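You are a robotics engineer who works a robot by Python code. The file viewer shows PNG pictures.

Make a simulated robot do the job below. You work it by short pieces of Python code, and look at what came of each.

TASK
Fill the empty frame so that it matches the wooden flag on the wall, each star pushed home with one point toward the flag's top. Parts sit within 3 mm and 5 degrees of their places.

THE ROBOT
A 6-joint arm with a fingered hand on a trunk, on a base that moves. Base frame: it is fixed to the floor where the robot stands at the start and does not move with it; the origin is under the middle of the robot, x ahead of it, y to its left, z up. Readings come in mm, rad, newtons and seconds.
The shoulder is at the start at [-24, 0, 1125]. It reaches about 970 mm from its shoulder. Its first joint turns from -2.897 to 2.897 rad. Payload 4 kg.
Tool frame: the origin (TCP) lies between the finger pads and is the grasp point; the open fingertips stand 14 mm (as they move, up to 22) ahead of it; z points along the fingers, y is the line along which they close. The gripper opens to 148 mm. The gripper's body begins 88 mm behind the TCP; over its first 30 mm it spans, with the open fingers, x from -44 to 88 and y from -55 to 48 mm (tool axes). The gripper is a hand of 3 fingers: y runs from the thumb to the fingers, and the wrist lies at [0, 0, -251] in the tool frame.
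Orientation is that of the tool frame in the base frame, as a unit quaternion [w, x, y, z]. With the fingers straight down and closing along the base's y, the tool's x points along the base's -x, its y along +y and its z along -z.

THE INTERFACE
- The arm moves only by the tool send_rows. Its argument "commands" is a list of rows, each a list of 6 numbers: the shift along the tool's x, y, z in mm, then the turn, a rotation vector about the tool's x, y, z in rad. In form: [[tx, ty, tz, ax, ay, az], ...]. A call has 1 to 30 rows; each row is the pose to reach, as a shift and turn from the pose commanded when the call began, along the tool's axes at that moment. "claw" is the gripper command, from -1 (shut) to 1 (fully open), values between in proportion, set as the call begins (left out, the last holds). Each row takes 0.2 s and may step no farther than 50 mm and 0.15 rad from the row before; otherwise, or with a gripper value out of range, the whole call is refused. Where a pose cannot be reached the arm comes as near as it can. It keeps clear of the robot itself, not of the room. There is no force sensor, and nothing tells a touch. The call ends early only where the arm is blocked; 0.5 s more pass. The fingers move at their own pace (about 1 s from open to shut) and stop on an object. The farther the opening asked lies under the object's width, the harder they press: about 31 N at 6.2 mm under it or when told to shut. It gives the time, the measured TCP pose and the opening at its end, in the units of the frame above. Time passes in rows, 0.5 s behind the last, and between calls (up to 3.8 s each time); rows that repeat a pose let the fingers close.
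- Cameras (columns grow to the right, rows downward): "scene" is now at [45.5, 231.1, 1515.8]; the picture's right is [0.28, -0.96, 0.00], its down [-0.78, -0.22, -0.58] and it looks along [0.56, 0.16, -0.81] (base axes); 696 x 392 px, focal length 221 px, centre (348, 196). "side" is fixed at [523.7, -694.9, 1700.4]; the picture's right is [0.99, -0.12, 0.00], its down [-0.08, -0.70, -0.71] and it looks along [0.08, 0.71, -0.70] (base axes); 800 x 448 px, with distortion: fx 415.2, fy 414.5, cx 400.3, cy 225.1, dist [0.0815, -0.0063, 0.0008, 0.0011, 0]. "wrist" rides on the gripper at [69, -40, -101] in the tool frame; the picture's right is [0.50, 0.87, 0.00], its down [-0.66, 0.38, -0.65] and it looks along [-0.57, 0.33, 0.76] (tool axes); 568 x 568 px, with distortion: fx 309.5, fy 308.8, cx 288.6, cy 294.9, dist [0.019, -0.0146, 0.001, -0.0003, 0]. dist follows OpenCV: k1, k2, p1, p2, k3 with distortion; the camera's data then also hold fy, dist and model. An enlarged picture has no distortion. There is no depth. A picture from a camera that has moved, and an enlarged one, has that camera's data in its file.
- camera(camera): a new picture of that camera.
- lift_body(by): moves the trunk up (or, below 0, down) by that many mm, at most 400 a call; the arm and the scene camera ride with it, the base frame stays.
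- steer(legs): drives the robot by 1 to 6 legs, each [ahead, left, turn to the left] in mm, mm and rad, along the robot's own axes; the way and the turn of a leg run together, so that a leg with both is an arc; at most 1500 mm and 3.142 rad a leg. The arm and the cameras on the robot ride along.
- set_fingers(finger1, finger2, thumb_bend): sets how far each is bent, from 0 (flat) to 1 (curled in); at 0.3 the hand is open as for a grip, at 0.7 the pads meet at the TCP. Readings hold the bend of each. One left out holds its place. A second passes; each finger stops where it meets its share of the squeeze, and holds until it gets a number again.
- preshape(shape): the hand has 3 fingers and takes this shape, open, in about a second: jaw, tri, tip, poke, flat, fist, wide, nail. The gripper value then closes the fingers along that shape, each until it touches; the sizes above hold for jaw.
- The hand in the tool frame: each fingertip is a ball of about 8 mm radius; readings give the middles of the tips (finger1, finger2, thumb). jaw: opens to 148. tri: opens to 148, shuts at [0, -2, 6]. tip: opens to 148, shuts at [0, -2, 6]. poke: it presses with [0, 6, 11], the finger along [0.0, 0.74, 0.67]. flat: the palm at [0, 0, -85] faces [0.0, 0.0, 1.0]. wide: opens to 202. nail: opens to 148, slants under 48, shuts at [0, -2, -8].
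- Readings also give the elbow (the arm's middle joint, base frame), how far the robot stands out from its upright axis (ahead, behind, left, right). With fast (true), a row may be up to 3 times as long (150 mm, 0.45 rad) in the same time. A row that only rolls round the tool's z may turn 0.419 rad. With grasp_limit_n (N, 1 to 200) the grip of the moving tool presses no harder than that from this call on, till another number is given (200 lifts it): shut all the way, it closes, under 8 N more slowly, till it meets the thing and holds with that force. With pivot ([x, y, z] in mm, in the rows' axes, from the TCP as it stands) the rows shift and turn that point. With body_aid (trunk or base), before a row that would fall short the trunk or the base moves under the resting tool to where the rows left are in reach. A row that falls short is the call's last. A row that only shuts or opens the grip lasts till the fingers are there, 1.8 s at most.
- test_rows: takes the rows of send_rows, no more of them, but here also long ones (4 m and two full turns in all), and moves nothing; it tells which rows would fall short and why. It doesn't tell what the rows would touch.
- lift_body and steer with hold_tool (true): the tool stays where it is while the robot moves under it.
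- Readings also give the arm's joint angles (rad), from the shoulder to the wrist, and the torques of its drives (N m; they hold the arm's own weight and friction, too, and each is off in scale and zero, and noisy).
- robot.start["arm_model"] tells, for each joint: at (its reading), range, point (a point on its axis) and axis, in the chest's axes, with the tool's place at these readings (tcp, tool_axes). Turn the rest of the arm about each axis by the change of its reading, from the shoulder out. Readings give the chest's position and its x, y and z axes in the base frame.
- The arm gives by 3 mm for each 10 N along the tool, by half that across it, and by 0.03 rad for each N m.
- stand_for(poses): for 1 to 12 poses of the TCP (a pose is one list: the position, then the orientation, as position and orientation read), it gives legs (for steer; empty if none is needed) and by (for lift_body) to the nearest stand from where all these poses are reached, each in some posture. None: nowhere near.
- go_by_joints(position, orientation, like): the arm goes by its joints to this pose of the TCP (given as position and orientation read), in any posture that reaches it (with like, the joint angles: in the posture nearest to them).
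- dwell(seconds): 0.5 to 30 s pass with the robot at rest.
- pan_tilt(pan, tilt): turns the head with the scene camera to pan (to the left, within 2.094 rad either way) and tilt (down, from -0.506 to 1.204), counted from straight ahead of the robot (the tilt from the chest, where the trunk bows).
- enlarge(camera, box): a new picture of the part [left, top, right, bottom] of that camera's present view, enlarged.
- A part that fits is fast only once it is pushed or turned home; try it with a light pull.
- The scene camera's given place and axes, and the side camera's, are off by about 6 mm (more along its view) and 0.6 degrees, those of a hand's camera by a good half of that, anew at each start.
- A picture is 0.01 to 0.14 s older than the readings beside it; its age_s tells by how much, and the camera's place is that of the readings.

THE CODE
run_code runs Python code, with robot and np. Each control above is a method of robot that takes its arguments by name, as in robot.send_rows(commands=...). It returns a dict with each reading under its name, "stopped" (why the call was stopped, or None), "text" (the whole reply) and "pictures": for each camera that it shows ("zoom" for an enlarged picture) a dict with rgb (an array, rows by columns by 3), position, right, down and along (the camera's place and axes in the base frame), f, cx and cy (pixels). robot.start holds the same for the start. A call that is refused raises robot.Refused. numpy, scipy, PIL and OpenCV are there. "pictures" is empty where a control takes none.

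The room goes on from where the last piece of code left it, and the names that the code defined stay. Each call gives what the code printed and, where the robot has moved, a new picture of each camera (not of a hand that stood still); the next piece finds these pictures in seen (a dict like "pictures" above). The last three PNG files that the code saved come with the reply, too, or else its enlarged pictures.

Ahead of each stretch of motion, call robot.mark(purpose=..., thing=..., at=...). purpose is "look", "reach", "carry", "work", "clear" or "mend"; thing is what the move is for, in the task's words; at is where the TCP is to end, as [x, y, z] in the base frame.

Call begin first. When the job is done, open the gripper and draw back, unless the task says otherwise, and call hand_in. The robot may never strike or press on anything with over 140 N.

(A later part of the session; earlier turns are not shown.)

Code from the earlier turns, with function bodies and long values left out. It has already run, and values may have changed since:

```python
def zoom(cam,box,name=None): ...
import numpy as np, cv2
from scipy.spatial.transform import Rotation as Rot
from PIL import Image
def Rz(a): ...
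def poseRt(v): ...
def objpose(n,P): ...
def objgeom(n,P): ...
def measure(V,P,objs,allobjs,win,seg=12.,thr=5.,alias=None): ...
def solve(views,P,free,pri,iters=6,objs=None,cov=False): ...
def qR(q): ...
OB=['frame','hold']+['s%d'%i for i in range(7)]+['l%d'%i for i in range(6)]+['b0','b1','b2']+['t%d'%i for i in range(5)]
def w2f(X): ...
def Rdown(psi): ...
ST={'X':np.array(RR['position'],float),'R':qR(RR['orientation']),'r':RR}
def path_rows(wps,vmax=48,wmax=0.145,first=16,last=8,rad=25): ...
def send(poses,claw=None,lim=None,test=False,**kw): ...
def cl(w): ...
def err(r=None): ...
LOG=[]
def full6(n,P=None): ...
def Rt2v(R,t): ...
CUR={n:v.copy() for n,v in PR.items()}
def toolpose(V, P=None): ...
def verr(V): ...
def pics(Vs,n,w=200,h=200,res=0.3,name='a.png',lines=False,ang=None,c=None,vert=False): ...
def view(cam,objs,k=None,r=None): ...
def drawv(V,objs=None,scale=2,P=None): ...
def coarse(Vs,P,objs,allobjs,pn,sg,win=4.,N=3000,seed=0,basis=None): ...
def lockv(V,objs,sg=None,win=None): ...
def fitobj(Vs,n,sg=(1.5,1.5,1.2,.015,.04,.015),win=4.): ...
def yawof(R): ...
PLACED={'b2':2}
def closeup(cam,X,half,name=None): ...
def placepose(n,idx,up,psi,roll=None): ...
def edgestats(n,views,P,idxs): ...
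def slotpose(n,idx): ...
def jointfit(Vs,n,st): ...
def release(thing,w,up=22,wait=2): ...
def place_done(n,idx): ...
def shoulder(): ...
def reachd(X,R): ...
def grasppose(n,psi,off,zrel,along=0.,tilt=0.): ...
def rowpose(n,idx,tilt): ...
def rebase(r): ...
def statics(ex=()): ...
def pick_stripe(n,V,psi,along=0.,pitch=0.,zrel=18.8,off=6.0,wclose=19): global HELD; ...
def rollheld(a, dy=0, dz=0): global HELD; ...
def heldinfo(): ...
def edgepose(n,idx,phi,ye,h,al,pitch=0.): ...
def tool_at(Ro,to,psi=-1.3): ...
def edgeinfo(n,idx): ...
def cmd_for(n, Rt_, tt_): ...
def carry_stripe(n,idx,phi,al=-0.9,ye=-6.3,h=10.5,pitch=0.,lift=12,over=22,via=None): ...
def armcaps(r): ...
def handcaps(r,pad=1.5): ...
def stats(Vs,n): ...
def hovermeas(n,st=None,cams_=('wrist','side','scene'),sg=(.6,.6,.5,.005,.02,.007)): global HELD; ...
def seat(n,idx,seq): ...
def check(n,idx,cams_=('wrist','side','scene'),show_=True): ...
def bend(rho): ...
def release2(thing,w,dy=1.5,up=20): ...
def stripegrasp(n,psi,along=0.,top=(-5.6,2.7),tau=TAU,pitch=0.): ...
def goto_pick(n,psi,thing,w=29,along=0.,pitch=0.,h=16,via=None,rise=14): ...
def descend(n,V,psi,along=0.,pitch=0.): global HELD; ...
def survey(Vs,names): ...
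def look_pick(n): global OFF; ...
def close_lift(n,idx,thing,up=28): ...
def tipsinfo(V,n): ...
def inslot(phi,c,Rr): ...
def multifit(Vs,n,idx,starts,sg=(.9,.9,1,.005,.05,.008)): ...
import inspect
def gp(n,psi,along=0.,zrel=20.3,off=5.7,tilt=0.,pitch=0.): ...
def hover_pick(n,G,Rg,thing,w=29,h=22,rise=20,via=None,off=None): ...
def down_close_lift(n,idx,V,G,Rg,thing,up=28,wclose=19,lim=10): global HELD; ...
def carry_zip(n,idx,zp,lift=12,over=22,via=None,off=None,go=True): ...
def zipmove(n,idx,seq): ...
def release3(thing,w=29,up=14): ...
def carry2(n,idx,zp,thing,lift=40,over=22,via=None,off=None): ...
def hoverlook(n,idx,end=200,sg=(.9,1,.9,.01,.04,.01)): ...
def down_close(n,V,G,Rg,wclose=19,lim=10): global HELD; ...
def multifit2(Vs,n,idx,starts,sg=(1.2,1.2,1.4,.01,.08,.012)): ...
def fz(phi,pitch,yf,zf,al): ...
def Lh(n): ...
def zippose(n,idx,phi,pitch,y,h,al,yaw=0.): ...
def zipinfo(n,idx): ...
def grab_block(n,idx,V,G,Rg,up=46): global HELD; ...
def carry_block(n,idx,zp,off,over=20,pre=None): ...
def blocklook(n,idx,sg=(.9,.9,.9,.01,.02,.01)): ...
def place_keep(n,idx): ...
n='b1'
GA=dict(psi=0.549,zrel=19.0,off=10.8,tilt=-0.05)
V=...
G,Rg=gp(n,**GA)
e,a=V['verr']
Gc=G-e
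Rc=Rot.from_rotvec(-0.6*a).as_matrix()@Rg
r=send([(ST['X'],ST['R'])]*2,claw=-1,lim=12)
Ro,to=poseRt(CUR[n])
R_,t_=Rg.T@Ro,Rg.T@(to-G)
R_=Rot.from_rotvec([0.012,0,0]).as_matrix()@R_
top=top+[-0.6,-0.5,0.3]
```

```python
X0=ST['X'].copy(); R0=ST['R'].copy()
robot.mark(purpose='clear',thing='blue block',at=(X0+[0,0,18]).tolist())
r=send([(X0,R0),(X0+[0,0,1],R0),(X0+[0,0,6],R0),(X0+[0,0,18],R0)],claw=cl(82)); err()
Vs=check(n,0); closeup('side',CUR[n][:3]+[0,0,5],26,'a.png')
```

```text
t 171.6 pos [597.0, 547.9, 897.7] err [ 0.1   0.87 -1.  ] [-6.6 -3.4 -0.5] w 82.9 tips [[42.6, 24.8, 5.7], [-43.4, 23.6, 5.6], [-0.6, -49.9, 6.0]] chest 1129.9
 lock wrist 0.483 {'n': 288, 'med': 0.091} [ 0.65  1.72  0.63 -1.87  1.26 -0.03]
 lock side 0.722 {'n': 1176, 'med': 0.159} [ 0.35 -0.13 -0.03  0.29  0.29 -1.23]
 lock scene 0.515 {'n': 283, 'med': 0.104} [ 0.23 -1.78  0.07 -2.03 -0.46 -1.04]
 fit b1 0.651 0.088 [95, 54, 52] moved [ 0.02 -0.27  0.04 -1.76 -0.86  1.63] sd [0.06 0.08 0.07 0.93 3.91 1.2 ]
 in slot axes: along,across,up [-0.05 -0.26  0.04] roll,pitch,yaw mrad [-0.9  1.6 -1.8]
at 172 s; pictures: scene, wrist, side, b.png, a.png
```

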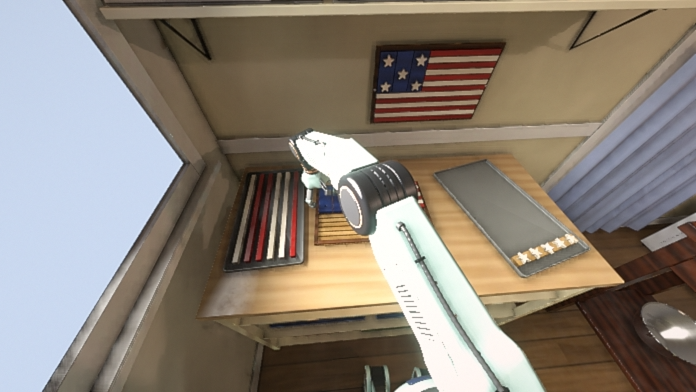

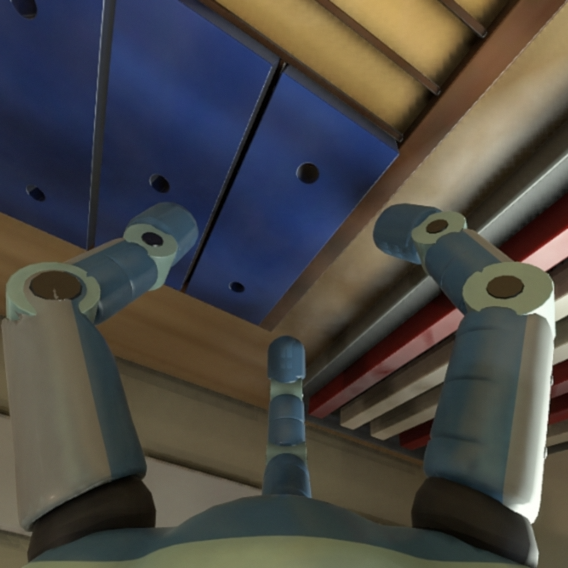

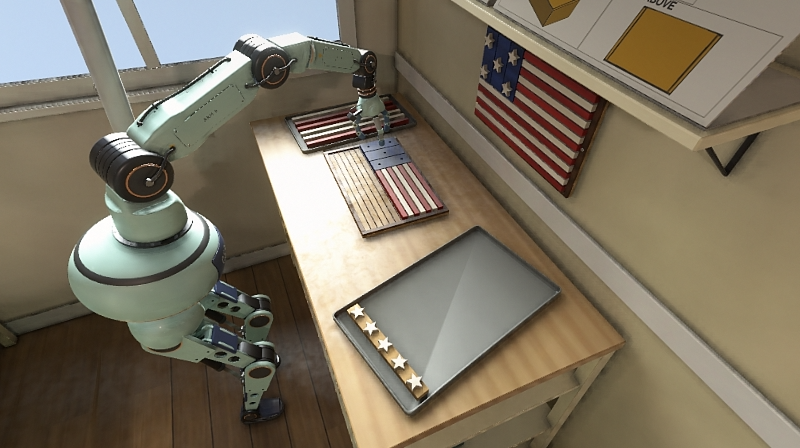

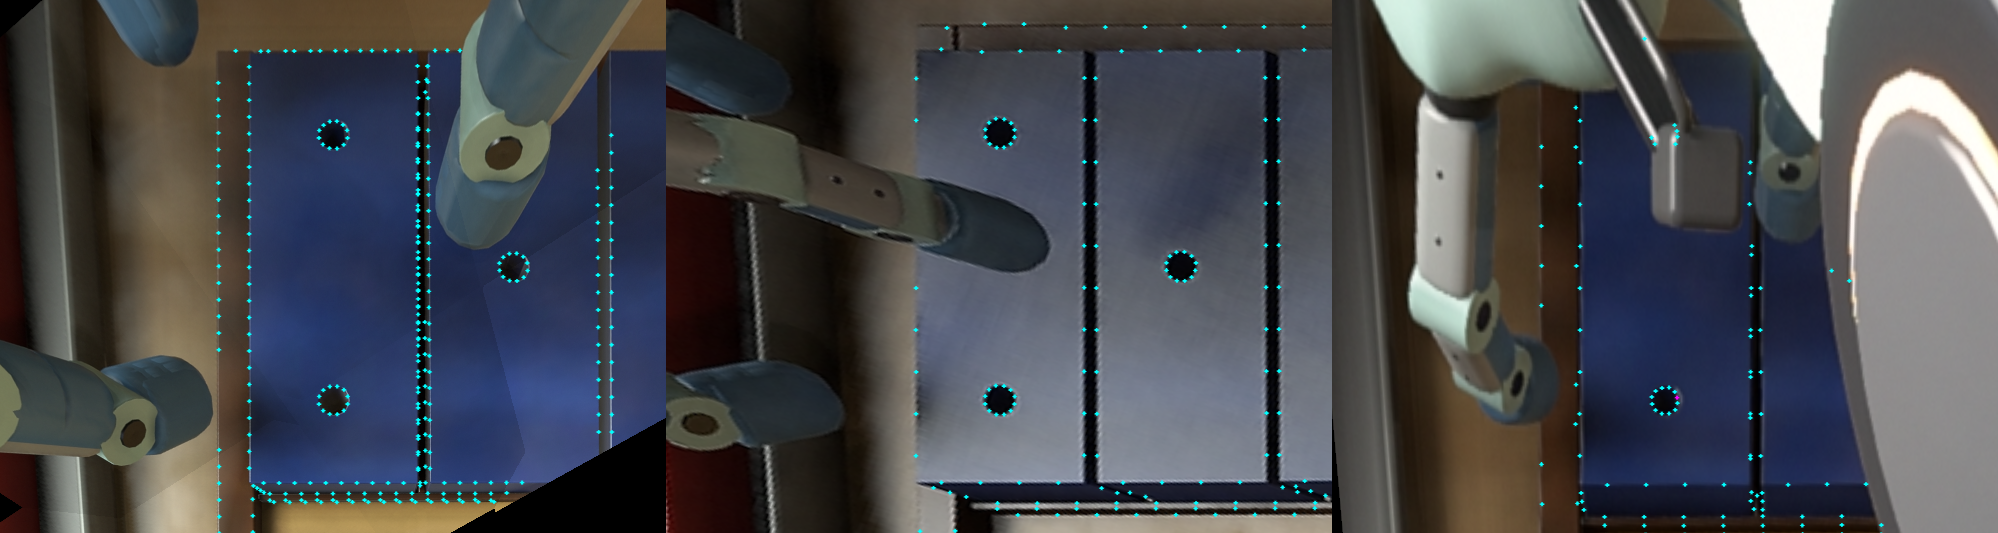

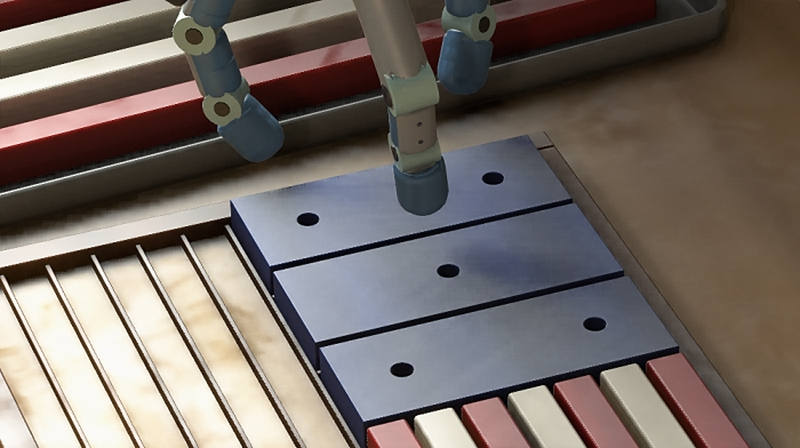

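```python
place_keep('b1',0)
print([k for k in CUR if not k.startswith('v')]); print(list(OB))
for k in ['td','hd','holder','t0','t1','t2','t3','t4']:
    if k in CUR: print(k,CUR[k])
print(type(OB['t0']),OB['t0'] if not callable(OB['t0']) else '')
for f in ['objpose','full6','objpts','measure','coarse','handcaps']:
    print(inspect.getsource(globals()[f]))
closeup('side',CUR['t2'][:3],55,'a.png'); closeup('scene',CUR['t2'][:3],24,'b.png')
```

```text
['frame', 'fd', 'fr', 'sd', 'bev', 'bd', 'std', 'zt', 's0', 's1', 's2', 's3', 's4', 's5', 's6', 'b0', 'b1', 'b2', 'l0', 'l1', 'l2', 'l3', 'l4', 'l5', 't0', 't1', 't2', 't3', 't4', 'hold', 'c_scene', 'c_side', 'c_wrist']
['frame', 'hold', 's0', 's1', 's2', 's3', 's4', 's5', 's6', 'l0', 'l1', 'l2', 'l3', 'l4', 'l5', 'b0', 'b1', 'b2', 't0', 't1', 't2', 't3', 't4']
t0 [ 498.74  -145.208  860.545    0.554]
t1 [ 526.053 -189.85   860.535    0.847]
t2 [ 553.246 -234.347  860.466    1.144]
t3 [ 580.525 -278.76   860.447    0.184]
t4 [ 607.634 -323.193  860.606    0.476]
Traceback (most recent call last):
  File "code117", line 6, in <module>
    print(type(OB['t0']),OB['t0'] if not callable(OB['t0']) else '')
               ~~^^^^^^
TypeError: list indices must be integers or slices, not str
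at 172 s; pictures: none, as the robot has not moved
```

```python
for k in ['std','zt','hold','bev']: print(k,CUR[k])
import types
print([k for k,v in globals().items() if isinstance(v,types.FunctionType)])
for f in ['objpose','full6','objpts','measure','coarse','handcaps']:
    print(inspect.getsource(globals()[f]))
closeup('side',CUR['t2'][:3],55,'a.png'); closeup('scene',CUR['t2'][:3],24,'b.png')
```

```text
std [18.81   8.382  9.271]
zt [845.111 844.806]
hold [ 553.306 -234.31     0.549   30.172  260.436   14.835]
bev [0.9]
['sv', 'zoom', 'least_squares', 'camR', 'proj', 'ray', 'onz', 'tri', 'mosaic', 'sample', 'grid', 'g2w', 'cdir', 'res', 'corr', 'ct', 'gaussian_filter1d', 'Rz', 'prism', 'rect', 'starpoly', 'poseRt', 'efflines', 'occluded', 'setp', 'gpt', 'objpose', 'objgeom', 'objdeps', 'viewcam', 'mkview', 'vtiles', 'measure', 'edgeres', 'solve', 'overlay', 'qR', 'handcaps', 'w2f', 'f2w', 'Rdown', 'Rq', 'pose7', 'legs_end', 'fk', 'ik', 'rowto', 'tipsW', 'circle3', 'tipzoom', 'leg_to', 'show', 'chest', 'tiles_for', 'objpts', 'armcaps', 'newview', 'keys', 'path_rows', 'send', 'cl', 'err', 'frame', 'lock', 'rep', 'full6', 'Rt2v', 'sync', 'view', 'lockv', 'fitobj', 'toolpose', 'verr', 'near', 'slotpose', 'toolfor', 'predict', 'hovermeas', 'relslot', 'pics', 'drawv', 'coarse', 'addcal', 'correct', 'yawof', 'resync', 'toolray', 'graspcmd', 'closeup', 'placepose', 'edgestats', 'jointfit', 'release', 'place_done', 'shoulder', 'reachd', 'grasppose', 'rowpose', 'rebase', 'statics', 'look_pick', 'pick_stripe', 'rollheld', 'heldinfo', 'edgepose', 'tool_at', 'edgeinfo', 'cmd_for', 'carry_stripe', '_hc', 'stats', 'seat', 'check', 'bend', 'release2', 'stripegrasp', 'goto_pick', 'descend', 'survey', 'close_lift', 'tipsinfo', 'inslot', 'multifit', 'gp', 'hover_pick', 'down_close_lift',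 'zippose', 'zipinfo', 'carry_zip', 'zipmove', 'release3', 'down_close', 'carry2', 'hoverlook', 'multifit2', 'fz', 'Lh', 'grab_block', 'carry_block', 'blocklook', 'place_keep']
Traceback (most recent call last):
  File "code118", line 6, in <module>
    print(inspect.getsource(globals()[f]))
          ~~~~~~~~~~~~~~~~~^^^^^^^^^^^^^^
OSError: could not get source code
at 172 s; pictures: none, as the robot has not moved
```

```python
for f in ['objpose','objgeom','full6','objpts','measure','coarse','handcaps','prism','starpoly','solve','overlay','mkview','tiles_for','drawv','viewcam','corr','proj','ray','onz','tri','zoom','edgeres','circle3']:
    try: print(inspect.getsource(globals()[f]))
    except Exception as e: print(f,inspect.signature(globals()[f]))
g=objgeom('t0',CUR); print(type(g),len(g)); print(str(g)[:1500])
closeup('side',CUR['t2'][:3],55,'a.png'); closeup('scene',CUR['t2'][:3],24,'b.png')
```

```text
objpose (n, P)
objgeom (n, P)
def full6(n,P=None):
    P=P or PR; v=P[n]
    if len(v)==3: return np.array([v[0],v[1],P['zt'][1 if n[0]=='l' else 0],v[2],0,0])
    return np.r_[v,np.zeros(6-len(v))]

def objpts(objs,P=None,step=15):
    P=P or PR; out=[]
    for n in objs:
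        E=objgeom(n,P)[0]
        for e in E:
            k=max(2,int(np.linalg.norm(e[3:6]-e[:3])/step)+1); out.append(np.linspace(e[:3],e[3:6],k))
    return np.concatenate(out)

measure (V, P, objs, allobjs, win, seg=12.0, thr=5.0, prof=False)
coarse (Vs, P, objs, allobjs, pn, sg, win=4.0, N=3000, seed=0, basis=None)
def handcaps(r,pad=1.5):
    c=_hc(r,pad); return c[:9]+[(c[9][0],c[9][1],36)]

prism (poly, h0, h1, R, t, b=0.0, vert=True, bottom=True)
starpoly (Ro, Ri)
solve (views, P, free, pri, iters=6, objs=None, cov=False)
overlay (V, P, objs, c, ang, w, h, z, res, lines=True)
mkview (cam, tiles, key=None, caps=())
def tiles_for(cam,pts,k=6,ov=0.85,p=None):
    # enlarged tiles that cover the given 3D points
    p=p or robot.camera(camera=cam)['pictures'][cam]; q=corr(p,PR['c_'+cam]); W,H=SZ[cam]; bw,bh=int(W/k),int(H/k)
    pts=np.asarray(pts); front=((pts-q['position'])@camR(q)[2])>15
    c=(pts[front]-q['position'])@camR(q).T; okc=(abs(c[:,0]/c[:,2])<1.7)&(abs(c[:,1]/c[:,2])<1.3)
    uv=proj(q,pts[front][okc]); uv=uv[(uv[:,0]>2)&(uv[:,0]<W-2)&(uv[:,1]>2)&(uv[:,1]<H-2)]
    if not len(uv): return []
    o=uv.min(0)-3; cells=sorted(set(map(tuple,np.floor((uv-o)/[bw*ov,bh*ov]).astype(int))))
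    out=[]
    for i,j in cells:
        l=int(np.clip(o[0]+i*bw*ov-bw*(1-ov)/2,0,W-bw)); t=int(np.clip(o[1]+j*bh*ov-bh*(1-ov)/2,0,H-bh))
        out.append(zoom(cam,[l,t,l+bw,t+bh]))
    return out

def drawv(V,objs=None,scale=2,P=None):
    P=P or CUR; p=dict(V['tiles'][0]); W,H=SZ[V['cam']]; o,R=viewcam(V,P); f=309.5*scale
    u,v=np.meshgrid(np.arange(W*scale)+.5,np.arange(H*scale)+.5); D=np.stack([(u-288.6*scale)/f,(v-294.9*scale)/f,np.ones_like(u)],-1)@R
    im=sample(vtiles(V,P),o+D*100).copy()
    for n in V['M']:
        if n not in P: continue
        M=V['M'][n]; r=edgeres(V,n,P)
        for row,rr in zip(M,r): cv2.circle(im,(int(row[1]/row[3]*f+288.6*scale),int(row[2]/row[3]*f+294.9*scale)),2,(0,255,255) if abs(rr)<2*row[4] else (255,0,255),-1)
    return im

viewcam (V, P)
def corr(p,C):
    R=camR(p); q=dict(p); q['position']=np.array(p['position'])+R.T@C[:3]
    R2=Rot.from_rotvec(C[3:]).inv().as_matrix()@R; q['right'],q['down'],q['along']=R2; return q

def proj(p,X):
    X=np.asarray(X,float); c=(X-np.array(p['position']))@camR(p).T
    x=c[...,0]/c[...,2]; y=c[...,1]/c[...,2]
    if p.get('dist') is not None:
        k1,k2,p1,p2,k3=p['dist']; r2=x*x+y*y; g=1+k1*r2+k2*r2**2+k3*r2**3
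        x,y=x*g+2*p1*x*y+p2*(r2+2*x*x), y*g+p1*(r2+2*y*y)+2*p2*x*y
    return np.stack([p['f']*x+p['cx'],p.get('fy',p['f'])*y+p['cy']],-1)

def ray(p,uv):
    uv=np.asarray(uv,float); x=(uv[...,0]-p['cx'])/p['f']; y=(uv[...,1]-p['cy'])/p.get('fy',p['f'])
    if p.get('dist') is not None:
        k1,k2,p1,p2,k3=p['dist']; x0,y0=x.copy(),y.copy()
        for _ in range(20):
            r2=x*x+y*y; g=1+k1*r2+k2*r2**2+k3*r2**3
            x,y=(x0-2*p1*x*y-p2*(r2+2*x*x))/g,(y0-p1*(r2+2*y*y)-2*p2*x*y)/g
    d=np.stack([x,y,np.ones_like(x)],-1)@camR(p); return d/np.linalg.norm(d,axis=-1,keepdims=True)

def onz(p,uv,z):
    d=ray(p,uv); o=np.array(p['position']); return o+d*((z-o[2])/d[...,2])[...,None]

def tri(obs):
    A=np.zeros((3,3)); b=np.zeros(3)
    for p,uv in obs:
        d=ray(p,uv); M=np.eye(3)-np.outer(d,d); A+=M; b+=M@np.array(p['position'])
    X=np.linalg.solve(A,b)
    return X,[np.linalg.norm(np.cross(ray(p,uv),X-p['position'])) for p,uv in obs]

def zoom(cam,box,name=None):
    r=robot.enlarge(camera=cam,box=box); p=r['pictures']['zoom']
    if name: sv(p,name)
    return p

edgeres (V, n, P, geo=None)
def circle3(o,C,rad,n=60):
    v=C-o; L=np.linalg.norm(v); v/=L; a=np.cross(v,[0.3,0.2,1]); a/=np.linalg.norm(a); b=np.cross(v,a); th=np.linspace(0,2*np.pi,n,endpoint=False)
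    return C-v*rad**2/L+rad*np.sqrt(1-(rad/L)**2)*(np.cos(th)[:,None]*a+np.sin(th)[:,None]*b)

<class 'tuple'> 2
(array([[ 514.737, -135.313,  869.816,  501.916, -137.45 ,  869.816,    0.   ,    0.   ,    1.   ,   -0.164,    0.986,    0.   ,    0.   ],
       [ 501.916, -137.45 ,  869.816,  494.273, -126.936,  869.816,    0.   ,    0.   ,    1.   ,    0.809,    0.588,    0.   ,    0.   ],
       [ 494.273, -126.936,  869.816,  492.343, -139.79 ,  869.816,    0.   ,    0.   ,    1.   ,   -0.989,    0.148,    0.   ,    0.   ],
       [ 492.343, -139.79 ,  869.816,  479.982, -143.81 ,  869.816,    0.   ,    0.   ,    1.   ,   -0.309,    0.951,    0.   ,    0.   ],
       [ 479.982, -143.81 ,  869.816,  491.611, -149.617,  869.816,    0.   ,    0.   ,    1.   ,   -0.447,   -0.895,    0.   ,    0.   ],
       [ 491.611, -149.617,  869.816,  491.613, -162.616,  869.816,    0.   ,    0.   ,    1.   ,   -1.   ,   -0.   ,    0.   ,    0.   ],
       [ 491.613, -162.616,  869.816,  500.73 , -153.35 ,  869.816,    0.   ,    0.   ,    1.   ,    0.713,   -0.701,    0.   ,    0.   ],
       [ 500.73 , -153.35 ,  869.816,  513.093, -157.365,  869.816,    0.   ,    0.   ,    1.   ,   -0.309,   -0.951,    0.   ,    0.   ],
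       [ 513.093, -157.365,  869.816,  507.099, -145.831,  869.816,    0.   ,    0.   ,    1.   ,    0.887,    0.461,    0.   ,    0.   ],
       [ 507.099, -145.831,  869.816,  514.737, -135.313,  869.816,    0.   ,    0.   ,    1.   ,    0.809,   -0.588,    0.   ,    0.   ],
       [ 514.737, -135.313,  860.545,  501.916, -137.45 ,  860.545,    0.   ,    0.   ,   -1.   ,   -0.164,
at 172 s; pictures: a.png, b.png
```

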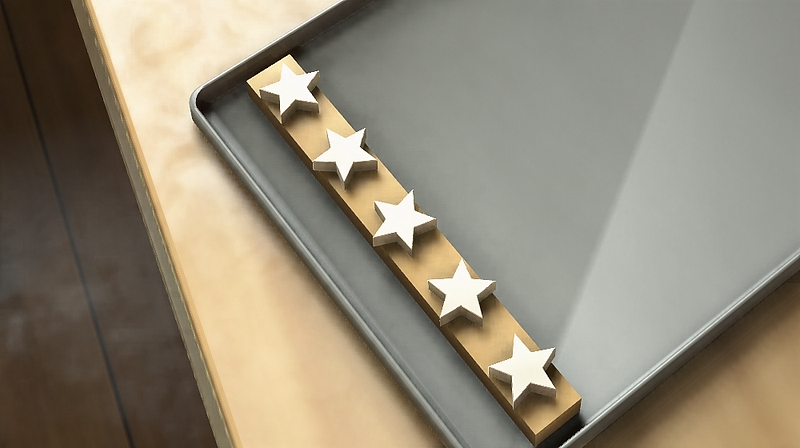

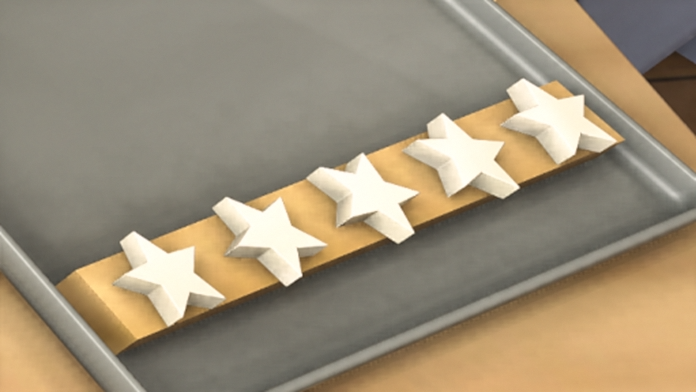

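```python
from shapely.geometry import Point
```

```text
Traceback (most recent call last):
  File "code120", line 2, in <module>
    from shapely.geometry import Point
ModuleNotFoundError: No module named 'shapely'
at 172 s; pictures: none, as the robot has not moved
```

```python
D72=2*np.pi/5
def stargrasp(n,k=0,off=7.8,zc=8.2):
    v=CUR[n]; psi=v[3]-np.pi/2+k*D72; Rg=Rdown(psi)
    return np.array([v[0],v[1],CUR['zt'][0]+CUR['hold'][5]+zc+6])+Rg@[0,off,0],Rg
def outline(n):
    E=objgeom(n,CUR)[0][:10]; return np.concatenate([np.linspace(e[:2],e[3:5],14) for e in E])
def starclear(n,k,w,others):
    G,Rg=stargrasp(n,k); rho=w/2+8; out=[]
    for d in ([.866,.5,0],[-.866,.5,0],[0,-1,0]):
        P=[(G+Rg@(np.array(d)*(rho+s)))[:2] for s in (0,3)]
        out.append((round(np.linalg.norm(outline(n)-P[0],axis=1).min()-8,1),round(min([np.linalg.norm(outline(m)-p,axis=1).min()-8 for m in others for p in P]+[99]),1)))
    return out
for i in (4,3,2,1,0):
    n_='t%d'%i
    for k in (-1,0,1):
        G,Rg=stargrasp(n_,k); print(n_,k,'psi %.2f'%yawof(Rg),'reach',round(reachd(G,Rg)),starclear(n_,k,42,['t%d'%j for j in range(i)]))
def holepos(b,s):
    Ro,to=poseRt(CUR[b]); y=poseRt(CUR['frame'])[0][:,1]; ax=Ro[:,0]*np.sign(Ro[:,0]@y); return to+ax*s*CUR['bd'][3]+[0,0,18]
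HOLES={'t4':('b2',1),'t3':('b0',0),'t2':('b2',-1),'t1':('b1',-1),'t0':('b1',1)}
for m,h in HOLES.items():
    Rg=Rdown(-1.2985); X=holepos(*h)+[0,0,14]+Rg@[0,7.8,0]; print(m,w2f(holepos(*h)),round(reachd(X,Rg)), round(reachd(X+[0,0,22],Rg)))
```

```text
t4 -1 psi -2.35 reach 720 [(np.float64(10.0), np.float64(49.7)), (np.float64(10.0), np.float64(55.6)), (np.float64(2.9), np.float64(2.9))]
t4 0 psi -1.09 reach 715 [(np.float64(10.0), np.float64(13.0)), (np.float64(10.0), np.float64(55.6)), (np.float64(2.9), np.float64(29.6))]
t4 1 psi 0.16 reach 706 [(np.float64(10.0), np.float64(6.2)), (np.float64(10.0), np.float64(28.9)), (np.float64(2.9), np.float64(45.4))]
t3 -1 psi -2.64 reach 671 [(np.float64(10.0), np.float64(56.8)), (np.float64(10.0), np.float64(50.8)), (np.float64(2.9), np.float64(4.9))]
t3 0 psi -1.39 reach 669 [(np.float64(10.0), np.float64(21.0)), (np.float64(10.0), np.float64(60.4)), (np.float64(2.9), np.float64(22.0))]
t3 1 psi -0.13 reach 660 [(np.float64(10.0), np.float64(-7.5)), (np.float64(10.0), np.float64(35.3)), (np.float64(2.9), np.float64(43.4))]
t2 -1 psi -1.68 reach 623 [(np.float64(10.0), np.float64(29.8)), (np.float64(10.0), np.float64(62.8)), (np.float64(2.9), np.float64(15.6))]
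t2 0 psi -0.43 reach 615 [(np.float64(10.0), np.float64(-4.0)), (np.float64(10.0), np.float64(42.0)), (np.float64(2.9), np.float64(41.4))]
t2 1 psi 0.83 reach 608 [(np.float64(10.0), np.float64(21.6)), (np.float64(10.0), np.float64(3.0)), (np.float64(2.9), np.float64(49.3))]
t1 -1 psi -1.98 reach 577 [(np.float64(10.0), np.float64(39.1)), (np.float64(10.0), np.float64(60.5)), (np.float64(2.9), np.float64(13.4))]
t1 0 psi -0.72 reach 570 [(np.float64(10.0), np.float64(0.8)), (np.float64(10.0), np.float64(48.7)), (np.float64(2.9), np.float64(39.7))]
t1 1 psi 0.53 reach 562 [(np.float64(10.0), np.float64(12.9)), (np.float64(10.0), np.float64(15.3)), (np.float64(2.9), np.float64(48.0))]
t0 -1 psi -2.27 reach 530 [(np.float64(10.0), 99), (np.float64(10.0), 99), (np.float64(2.9), 99)]
t0 0 psi -1.02 reach 526 [(np.float64(10.0), 99), (np.float64(10.0), 99), (np.float64(2.9), 99)]
t0 1 psi 0.24 reach 517 [(np.float64(10.0), 99), (np.float64(10.0), 99), (np.float64(2.9), 99)]
t4 [-64.896  97.082  18.   ] 719 720
t3 [-119.667   57.      18.   ] 694 695
t2 [-64.896  16.987  18.   ] 641 642
t1 [-173.795   16.956   18.   ] 675 676
t0 [-173.654   97.05    18.   ] 750 750
at 172 s; pictures: none, as the robot has not moved
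```

```python
HOLES={'t4':('b2',-1),'t3':('b0',0),'t2':('b1',-1),'t1':('b2',1),'t0':('b1',1)}
def look_star(n):
    st=[m for m in statics([n]) if m=='hold' or m[0]=='t']; V=view('wrist',st+[n]); lockv(V,st+[n],sg=[1.8,1.8,1.2,.003,.003,.003],win=5)
    mu=CUR[n].copy(); pri={n:(mu,[.4,.4,.1,.02]),V['key']:(np.zeros(6),[1.5,1.5,1.2,.003,.003,.003])}
    for it in range(2):
        measure(V,CUR,st+[n],OB,0.5); inf=solve([V],CUR,[n,V['key']],pri,4,objs=st+[n])
    print(' star',inf,len(V['M'].get(n,[])),'moved',((CUR[n]-mu)*[1,1,1,1e3]).round(2)); V['verr']=verr(V); LOG.append(V); return V
n='t4'; K=0
if hover_pick(n,*stargrasp(n,K),'star',w=42,rise=16,h=18,off=np.array([0.5,1.5,0.7])):
    V=look_star(n); pics([V],n,130,130,0.16,'b.png',ang=0.549)
```

```text
22 every row is in reach 716 lowest [892, 897, 897, 898, 898, 898, 898, 899, 899, 899, 899, 900, 900, 900, 900, 901, 901, 901, 901, 892, 883, 877]
t 176.4 pos [612.7, -320.5, 892.6] err [-1.37  0.62  1.15] [-4.1  4.8  3.2] w 41.0 tips [[25.8, 13.7, 5.6], [-25.1, 15.3, 6.3], [0.2, -29.0, 6.0]] chest 1129.9
 lock wrist 0.738 {'n': 162, 'med': 0.037} [-0.48  0.07 -0.43  1.73  1.39  0.86]
 star {'n': 163, 'med': 0.038} 47 moved [-0.01  0.1  -0.03  2.78]
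 tool seen-cmd [-0.4   0.07  0.78] [-2.   6.4  2.2]
at 176 s; pictures: scene, wrist, side, b.png
```

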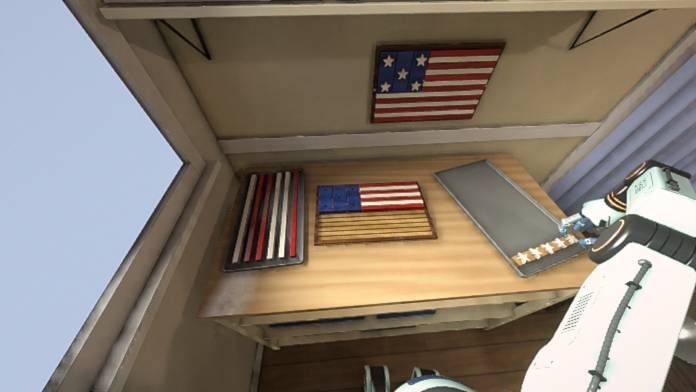

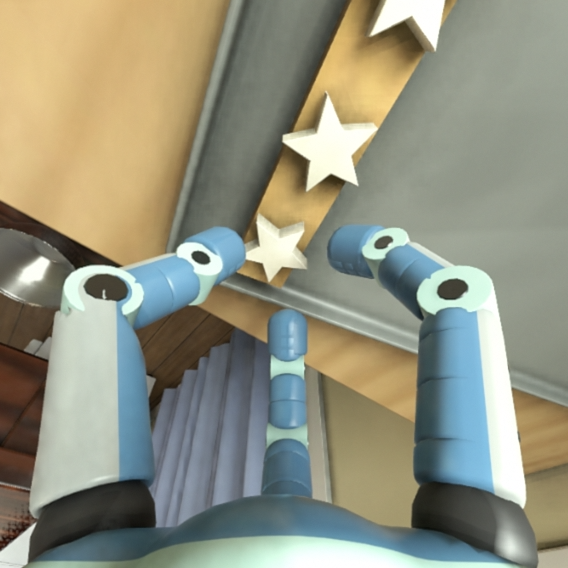

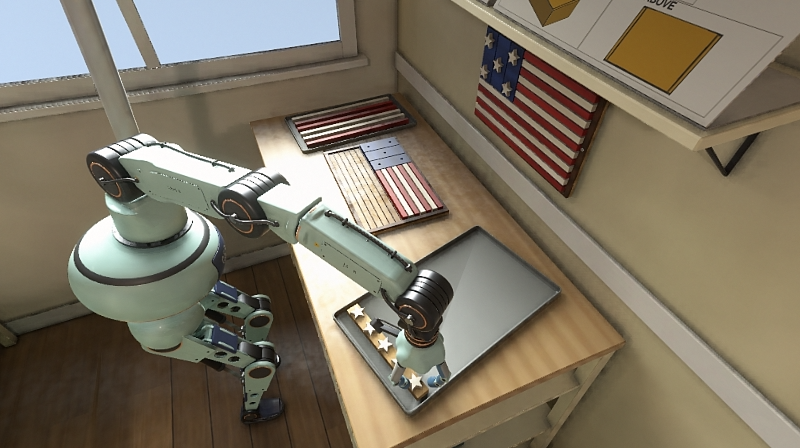

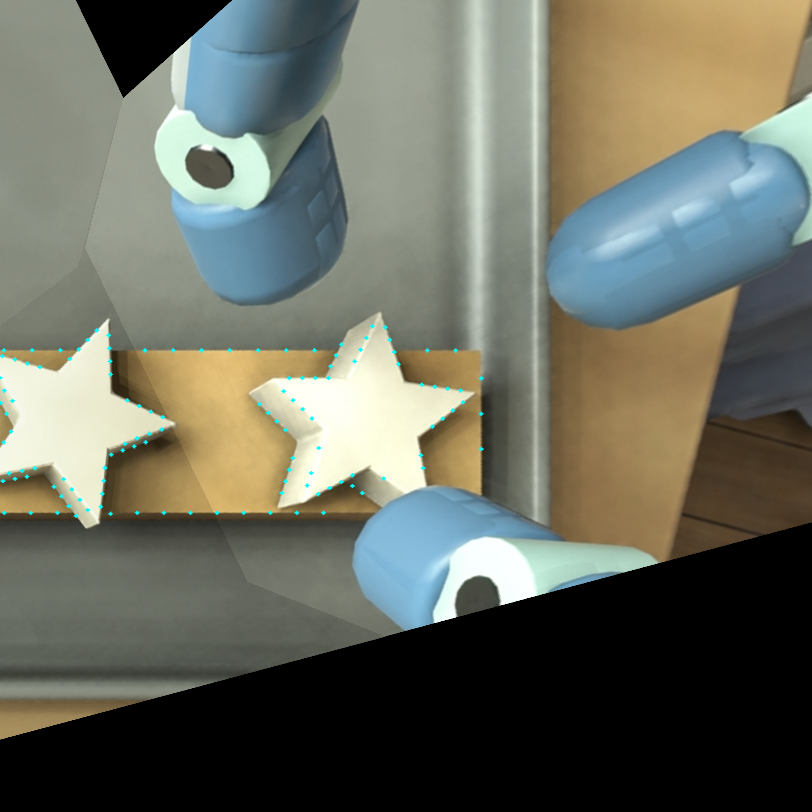

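```python
def star_down(n,K,V,zc=8.2,off=7.8):
    G,Rg=stargrasp(n,K,off,zc); e,a=V['verr']; Gc=G-e; Rc=Rot.from_rotvec(-0.6*a).as_matrix()@Rg
    send(path_rows([(Gc+[0,0,8],Rc),(Gc,None)],first=11,last=4,rad=3)); err()
def starinhand(V,n):
    Xt,Rt=toolpose(V); Ro,to=objpose(n,CUR); c=Rt.T@(to+Ro[:,2]*CUR['std'][2]-Xt); x=Rt.T@Ro[:,0]; u=Rt.T@Ro[:,2]
    ya=(np.arctan2(x[0],x[1])+D72/2)%D72-D72/2
    print(' star top centre in tool',c.round(2),'yaw %.3f tilt x %.3f y %.3f'%(ya,u[0],u[1]),' tips below top',[round(float(((Xt+Rt@np.array(t))-(to+Ro[:,2]*CUR['std'][2]))@-Ro[:,2]),1) for t in ST['r']['fingertips']])
star_down(n,K,V); V=look_star(n); starinhand(V,n)
closeup('side',CUR[n][:3]+[0,0,10],16,'a.png')
```

```text
t 177.3 pos [614.7, -319.2, 874.3] err [-0.24  0.36  0.94] [-4.3 -1.3 -1. ] w 41.0 tips [[25.8, 13.7, 5.6], [-25.1, 15.3, 6.3], [0.2, -29.0, 6.0]] chest 1129.9
 lock wrist 0.732 {'n': 165, 'med': 0.044} [-1.84  0.61 -0.82  2.97  0.99  0.18]
 star {'n': 165, 'med': 0.047} 45 moved [-0.02 -0.   -0.02  0.89]
 tool seen-cmd [ 0.38 -0.15  1.35] [-2.5 -0.5  0.6]
 star top centre in tool [ 0.57 -8.42  4.86] yaw 0.002 tilt x -0.003 y 0.003  tips below top [0.7, 1.3, 1.2]
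at 177 s; pictures: scene, wrist, side, a.png
```

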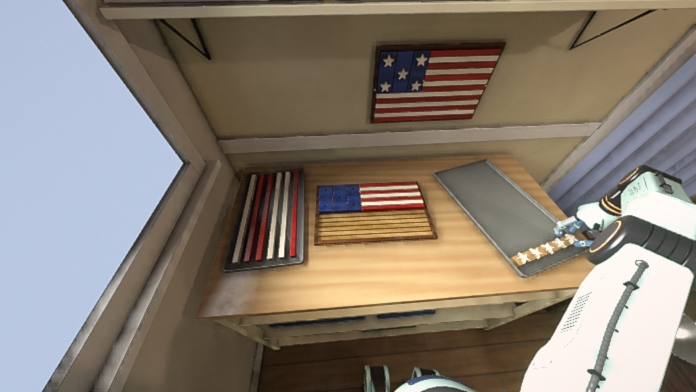

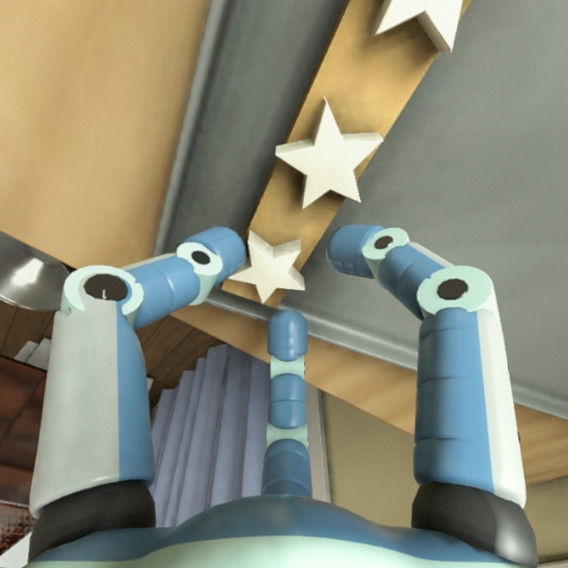

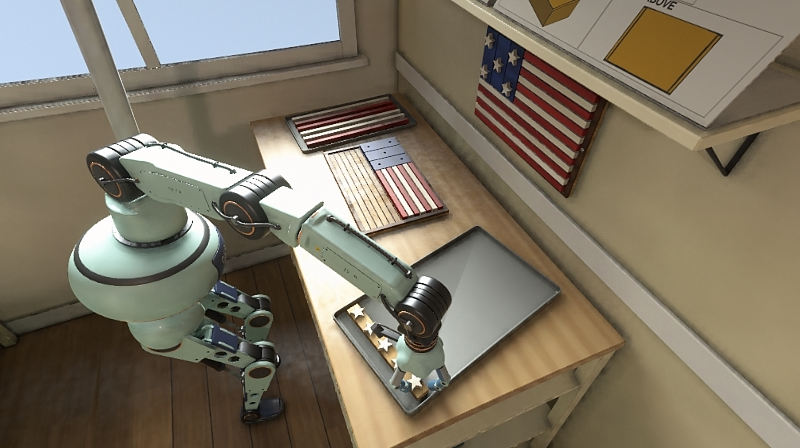

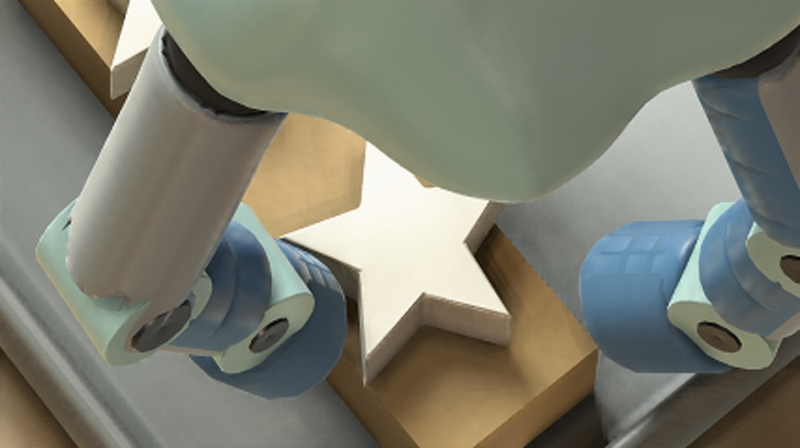

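```python
r=send([(ST['X']+[0,0,-0.8]+ST['R']@[0.4,-0.4,0],ST['R'])],lim=12); err()
r=robot.set_fingers(finger1=0.73,finger2=0.73,thumb_bend=0.68); ST['r']=r; err(); print(r['bend'])
V=look_star(n); starinhand(V,n)
closeup('side',CUR[n][:3]+[0,0,10],16,'a.png'); zoom('wrist',[200,190,380,370],'b.png')
```

```text
t 177.8 pos [614.6, -319.5, 872.9] err [ 0.2  -0.11  0.34] [-4.3 -1.3 -1. ] w 41.0 tips [[25.8, 13.7, 5.6], [-25.1, 15.3, 6.3], [0.2, -29.0, 6.0]] chest 1129.9
t 179.1 pos [614.1, -319.5, 874.0] err [-0.3  -0.11  1.44] [-6.  -0.2  3.4] w 15.9 tips [[13.0, 8.7, 6.4], [-17.9, 14.6, 8.2], [-0.1, -19.7, 8.0]] chest 1129.9
[0.66, 0.61, 0.66]
 lock wrist 0.479 {'n': 125, 'med': 0.135} [-3.13 -0.68  0.5   0.68  1.5  -4.02]
 star {'n': 132, 'med': 0.123} 21 moved [ 0.16 -0.55  0.02  1.38]
 tool seen-cmd [-1.59 -2.33  2.31] [-8.4 -1.   5.5]
 star top centre in tool [ 0.68 -5.37  5.01] yaw -0.002 tilt x -0.009 y 0.001  tips below top [1.5, 3.0, 3.0]
at 179 s; pictures: scene, wrist, side, a.png, b.png
```

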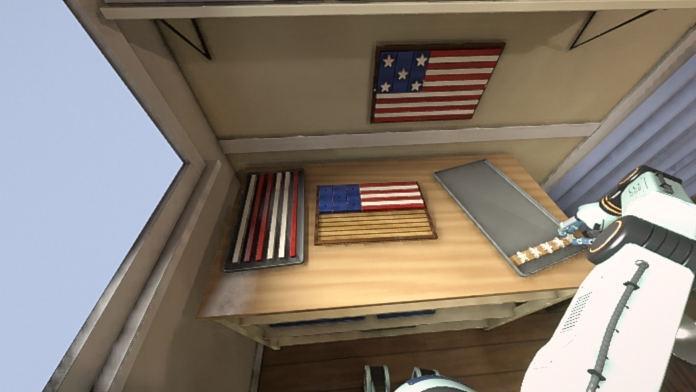

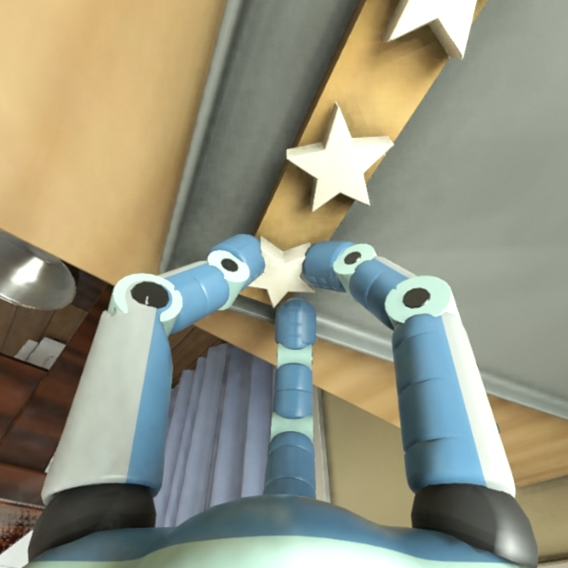

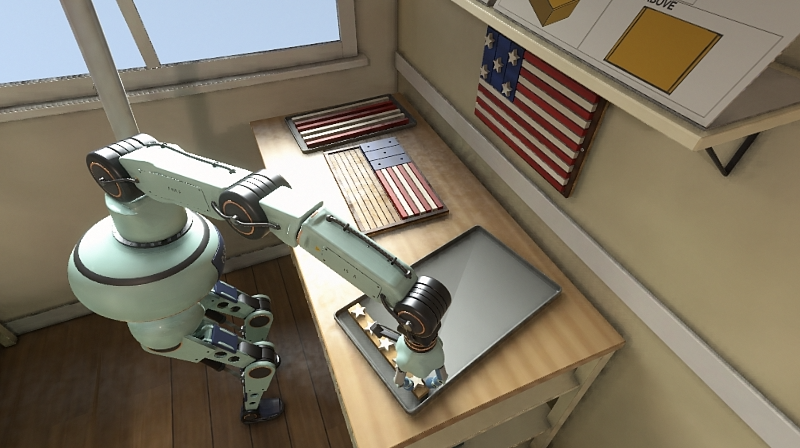

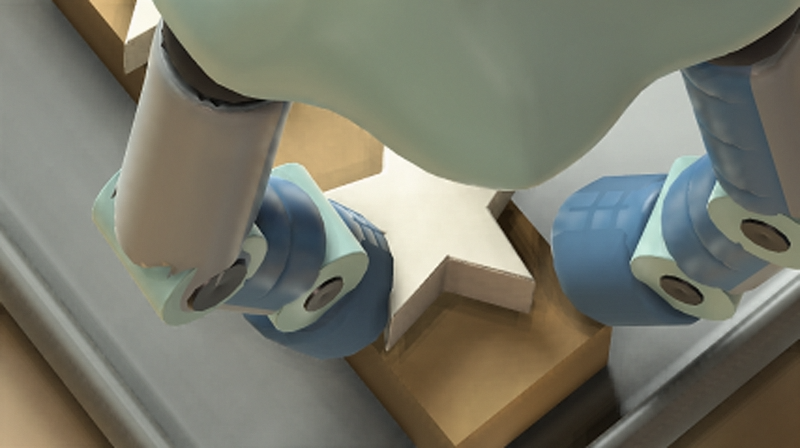

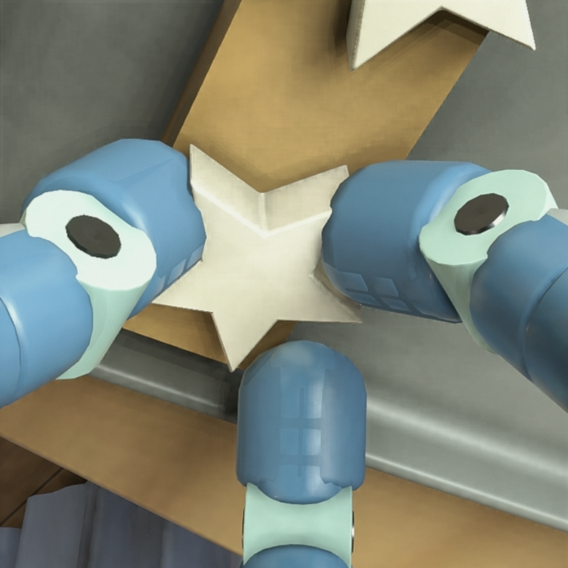

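```python
LOG.pop()
Vside=view('side',['frame','hold','t0','t1','t2','t3','t4']); lockv(Vside,['frame'])
Vsc=view('scene',['frame','hold','t0','t1','t2','t3']); lockv(Vsc,['frame']+list(PLACED))
old={m:CUR[m].copy() for m in ['hold','t0','t1','t2','t3','t4']}
for m in ['t0','t1','t2','t3']:
    mu=CUR[m].copy(); sg=[2.5,2.5,.5,.03]
    sc=coarse([Vside,Vsc],CUR,[m],OB,m,sg,5.)
    for V_ in (Vside,Vsc): measure(V_,CUR,[m],OB,0.7)
    inf=solve([Vside,Vsc],CUR,[m],{m:(mu,np.array(sg))},4,objs=[m]); print(m,sc,inf,(CUR[m]-mu).round(3))
closeup('side',CUR['t2'][:3],55,'a.png'); closeup('scene',CUR['t3'][:3],16,'b.png')
```

```text
lock side 0.727 {'n': 746, 'med': 0.146} [ 0.35 -0.14  0.05  0.03  0.39 -0.92]
 lock scene 0.669 {'n': 1350, 'med': 0.127} [-0.52 -1.38  0.77 -1.63  0.25 -1.33]
t0 0.706 {'n': 110, 'med': 0.153} [3.224 1.099 0.578 0.001]
t1 0.564 {'n': 98, 'med': 0.163} [ 3.362  1.127  0.612 -0.003]
t2 0.669 {'n': 109, 'med': 0.147} [3.249 1.22  0.838 0.001]
t3 0.547 {'n': 63, 'med': 0.159} [3.648 1.219 0.749 0.011]
at 179 s; pictures: a.png, b.png
```

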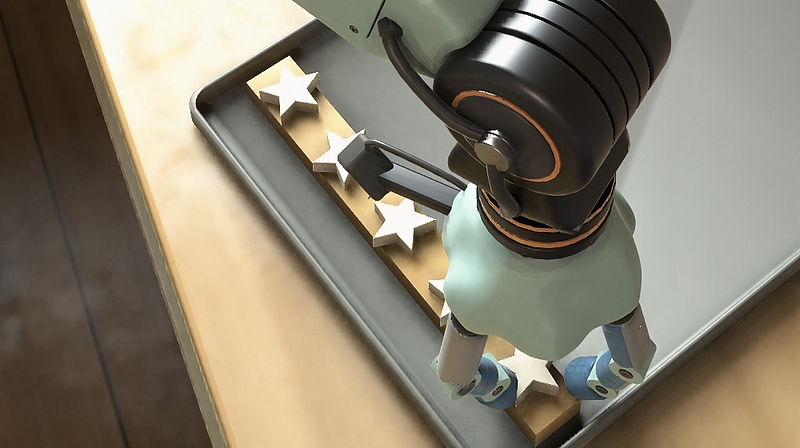

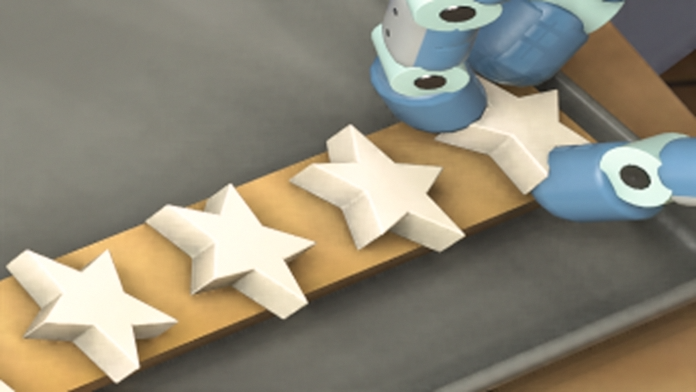

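```python
d=np.array([3.4,1.17])
for m in ['t0','t1','t2','t3','t4']: CUR[m]=old[m].copy(); CUR[m][:2]+=d
CUR['t4'][:2]=np.array([607.62,-323.09])+d; CUR['t4'][3]=0.479
CUR['hold'][:2]=old['hold'][:2]+d
robot.mark(purpose='carry',thing='star',at=(holepos(*HOLES[n])+[0,0,14]).tolist())
r=send([(ST['X']+[0,0,2.5],ST['R'])]); err()
r=robot.set_fingers(finger1=0.73,finger2=0.73); ST['r']=r; err(); print(r['bend'])
closeup('side',CUR[n][:3]+[0,0,10],16,'a.png'); zoom('wrist',[200,190,380,370],'b.png')
```

```text
t 179.6 pos [613.8, -319.3, 876.0] err [-0.6   0.09  0.94] [-4.3 -1.3  6.2] w 15.6 tips [[13.0, 9.4, 5.9], [-18.2, 15.7, 8.9], [0.1, -17.4, 7.7]] chest 1129.9
t 180.5 pos [613.1, -320.1, 877.0] err [-1.3  -0.71  1.94] [-4.3 -1.3  6.2] w 15.0 tips [[13.3, 11.0, 7.1], [-17.0, 17.3, 9.1], [0.0, -15.9, 6.5]] chest 1129.9
[0.65, 0.61, 0.67]
at 181 s; pictures: scene, wrist, side, a.png, b.png
```

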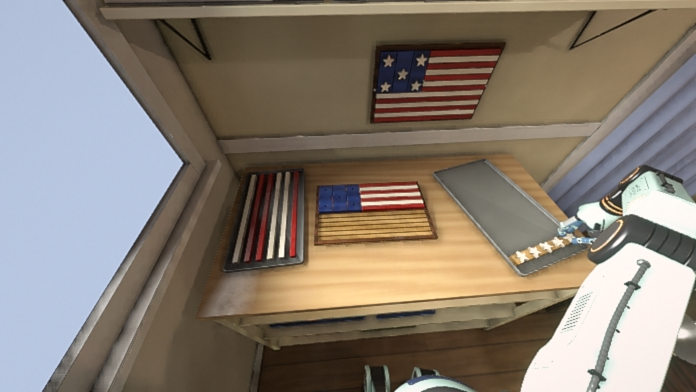

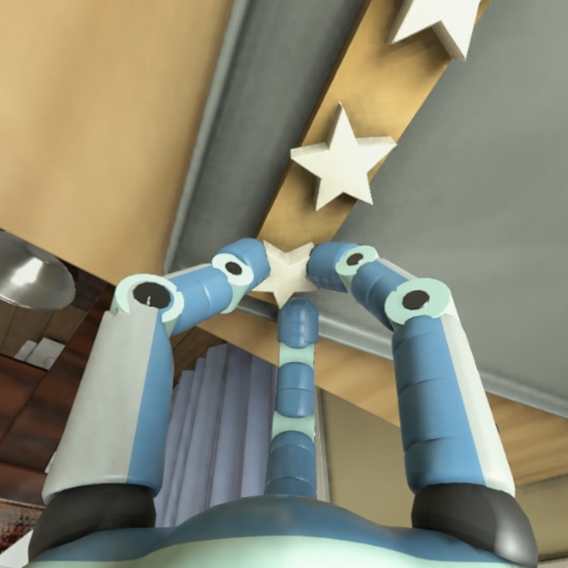

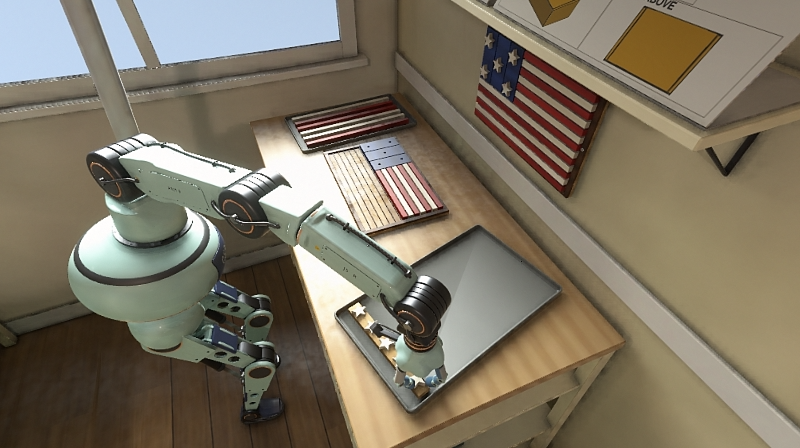

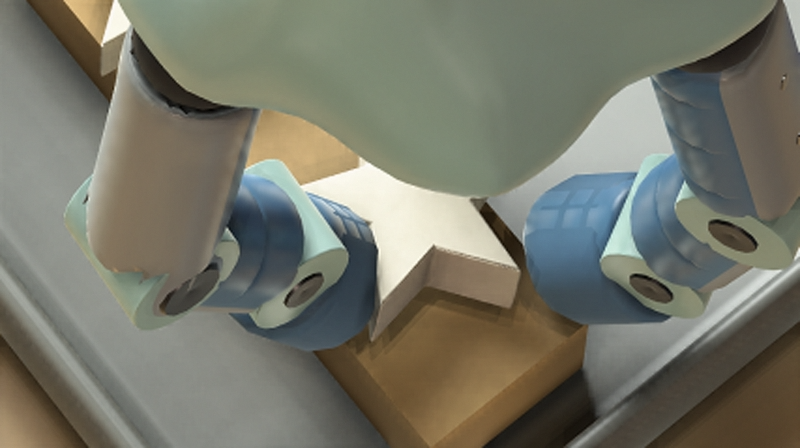

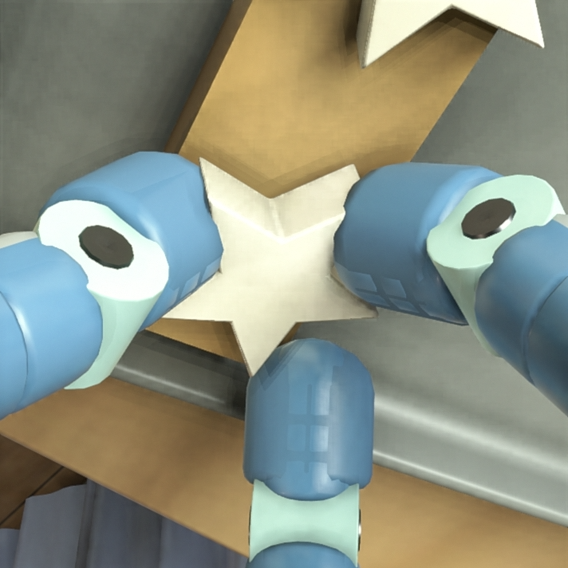

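```python
def survey_holder(names,cams=('side','scene')):
    Vs=[]
    for c in cams:
        V_=view(c,['frame','hold']+names); lockv(V_,['frame']+(list(PLACED) if c=='scene' else [])); Vs.append(V_)
    out={}
    for m in names:
        mu=CUR[m].copy(); sg=[2.5,2.5,1.5,.03]
        sc=coarse(Vs,CUR,[m],OB,m,sg,5.)
        for V_ in Vs: measure(V_,CUR,[m],OB,0.7)
        inf=solve(Vs,CUR,[m],{m:(mu,np.array(sg))},4,objs=[m]); print(m,sc,inf,(CUR[m]-mu).round(3)); out[m]=CUR[m].copy(); CUR[m]=mu
    return Vs,out
Vs,out=survey_holder(['t0','t1','t2','t3'])
def fit_in_hand(n,c0=(0,-3,5),sg=(1.5,2,1,.06,.06,.06)):
    r=ST['r']; R=qR(r['orientation']); X=np.array(r['position'])
    CUR['_s']=CUR[n].copy()
    Ro=R@np.array([[0,1,0],[1,0,0],[0,0,-1.]]); CUR[n]=Rt2v(Ro,X+R@np.array(c0)-Ro[:,2]*CUR['std'][2])
    V=view('wrist',[n],k=3); fitobj([V],n,sg=sg,win=4.); starinhand(V,n); return V
V=fit_in_hand(n,(0.5,-2.5,5))
im=drawv(V,scale=4); Image.fromarray(im[800:1500,750:1550]).save('b.png')
closeup('scene',CUR[n][:3],10,'a.png')
```

```text
lock side 0.726 {'n': 746, 'med': 0.146} [ 0.35 -0.14  0.05  0.03  0.39 -0.92]
 lock scene 0.669 {'n': 1352, 'med': 0.128} [-0.17 -1.58  0.58 -1.86 -0.05 -1.33]
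t0 0.735 {'n': 110, 'med': 0.142} [0.902 1.702 0.701 0.   ]
t1 0.605 {'n': 100, 'med': 0.14} [ 0.904  1.694  0.752 -0.003]
t2 0.688 {'n': 109, 'med': 0.155} [ 0.774  1.769  0.95  -0.001]
t3 0.591 {'n': 61, 'med': 0.171} [1.088 1.779 0.869 0.008]
 fit t4 0.456 0.05 [25] moved [  1.47   3.12  -0.22  71.97  22.45 129.91] sd [ 0.42  0.31  0.6   9.29 13.49 20.13]
 star top centre in tool [ 1.72 -0.68  3.82] yaw 0.077 tilt x -0.013 y 0.132  tips below top [1.9, 2.6, 4.6]
at 181 s; pictures: b.png, a.png
```

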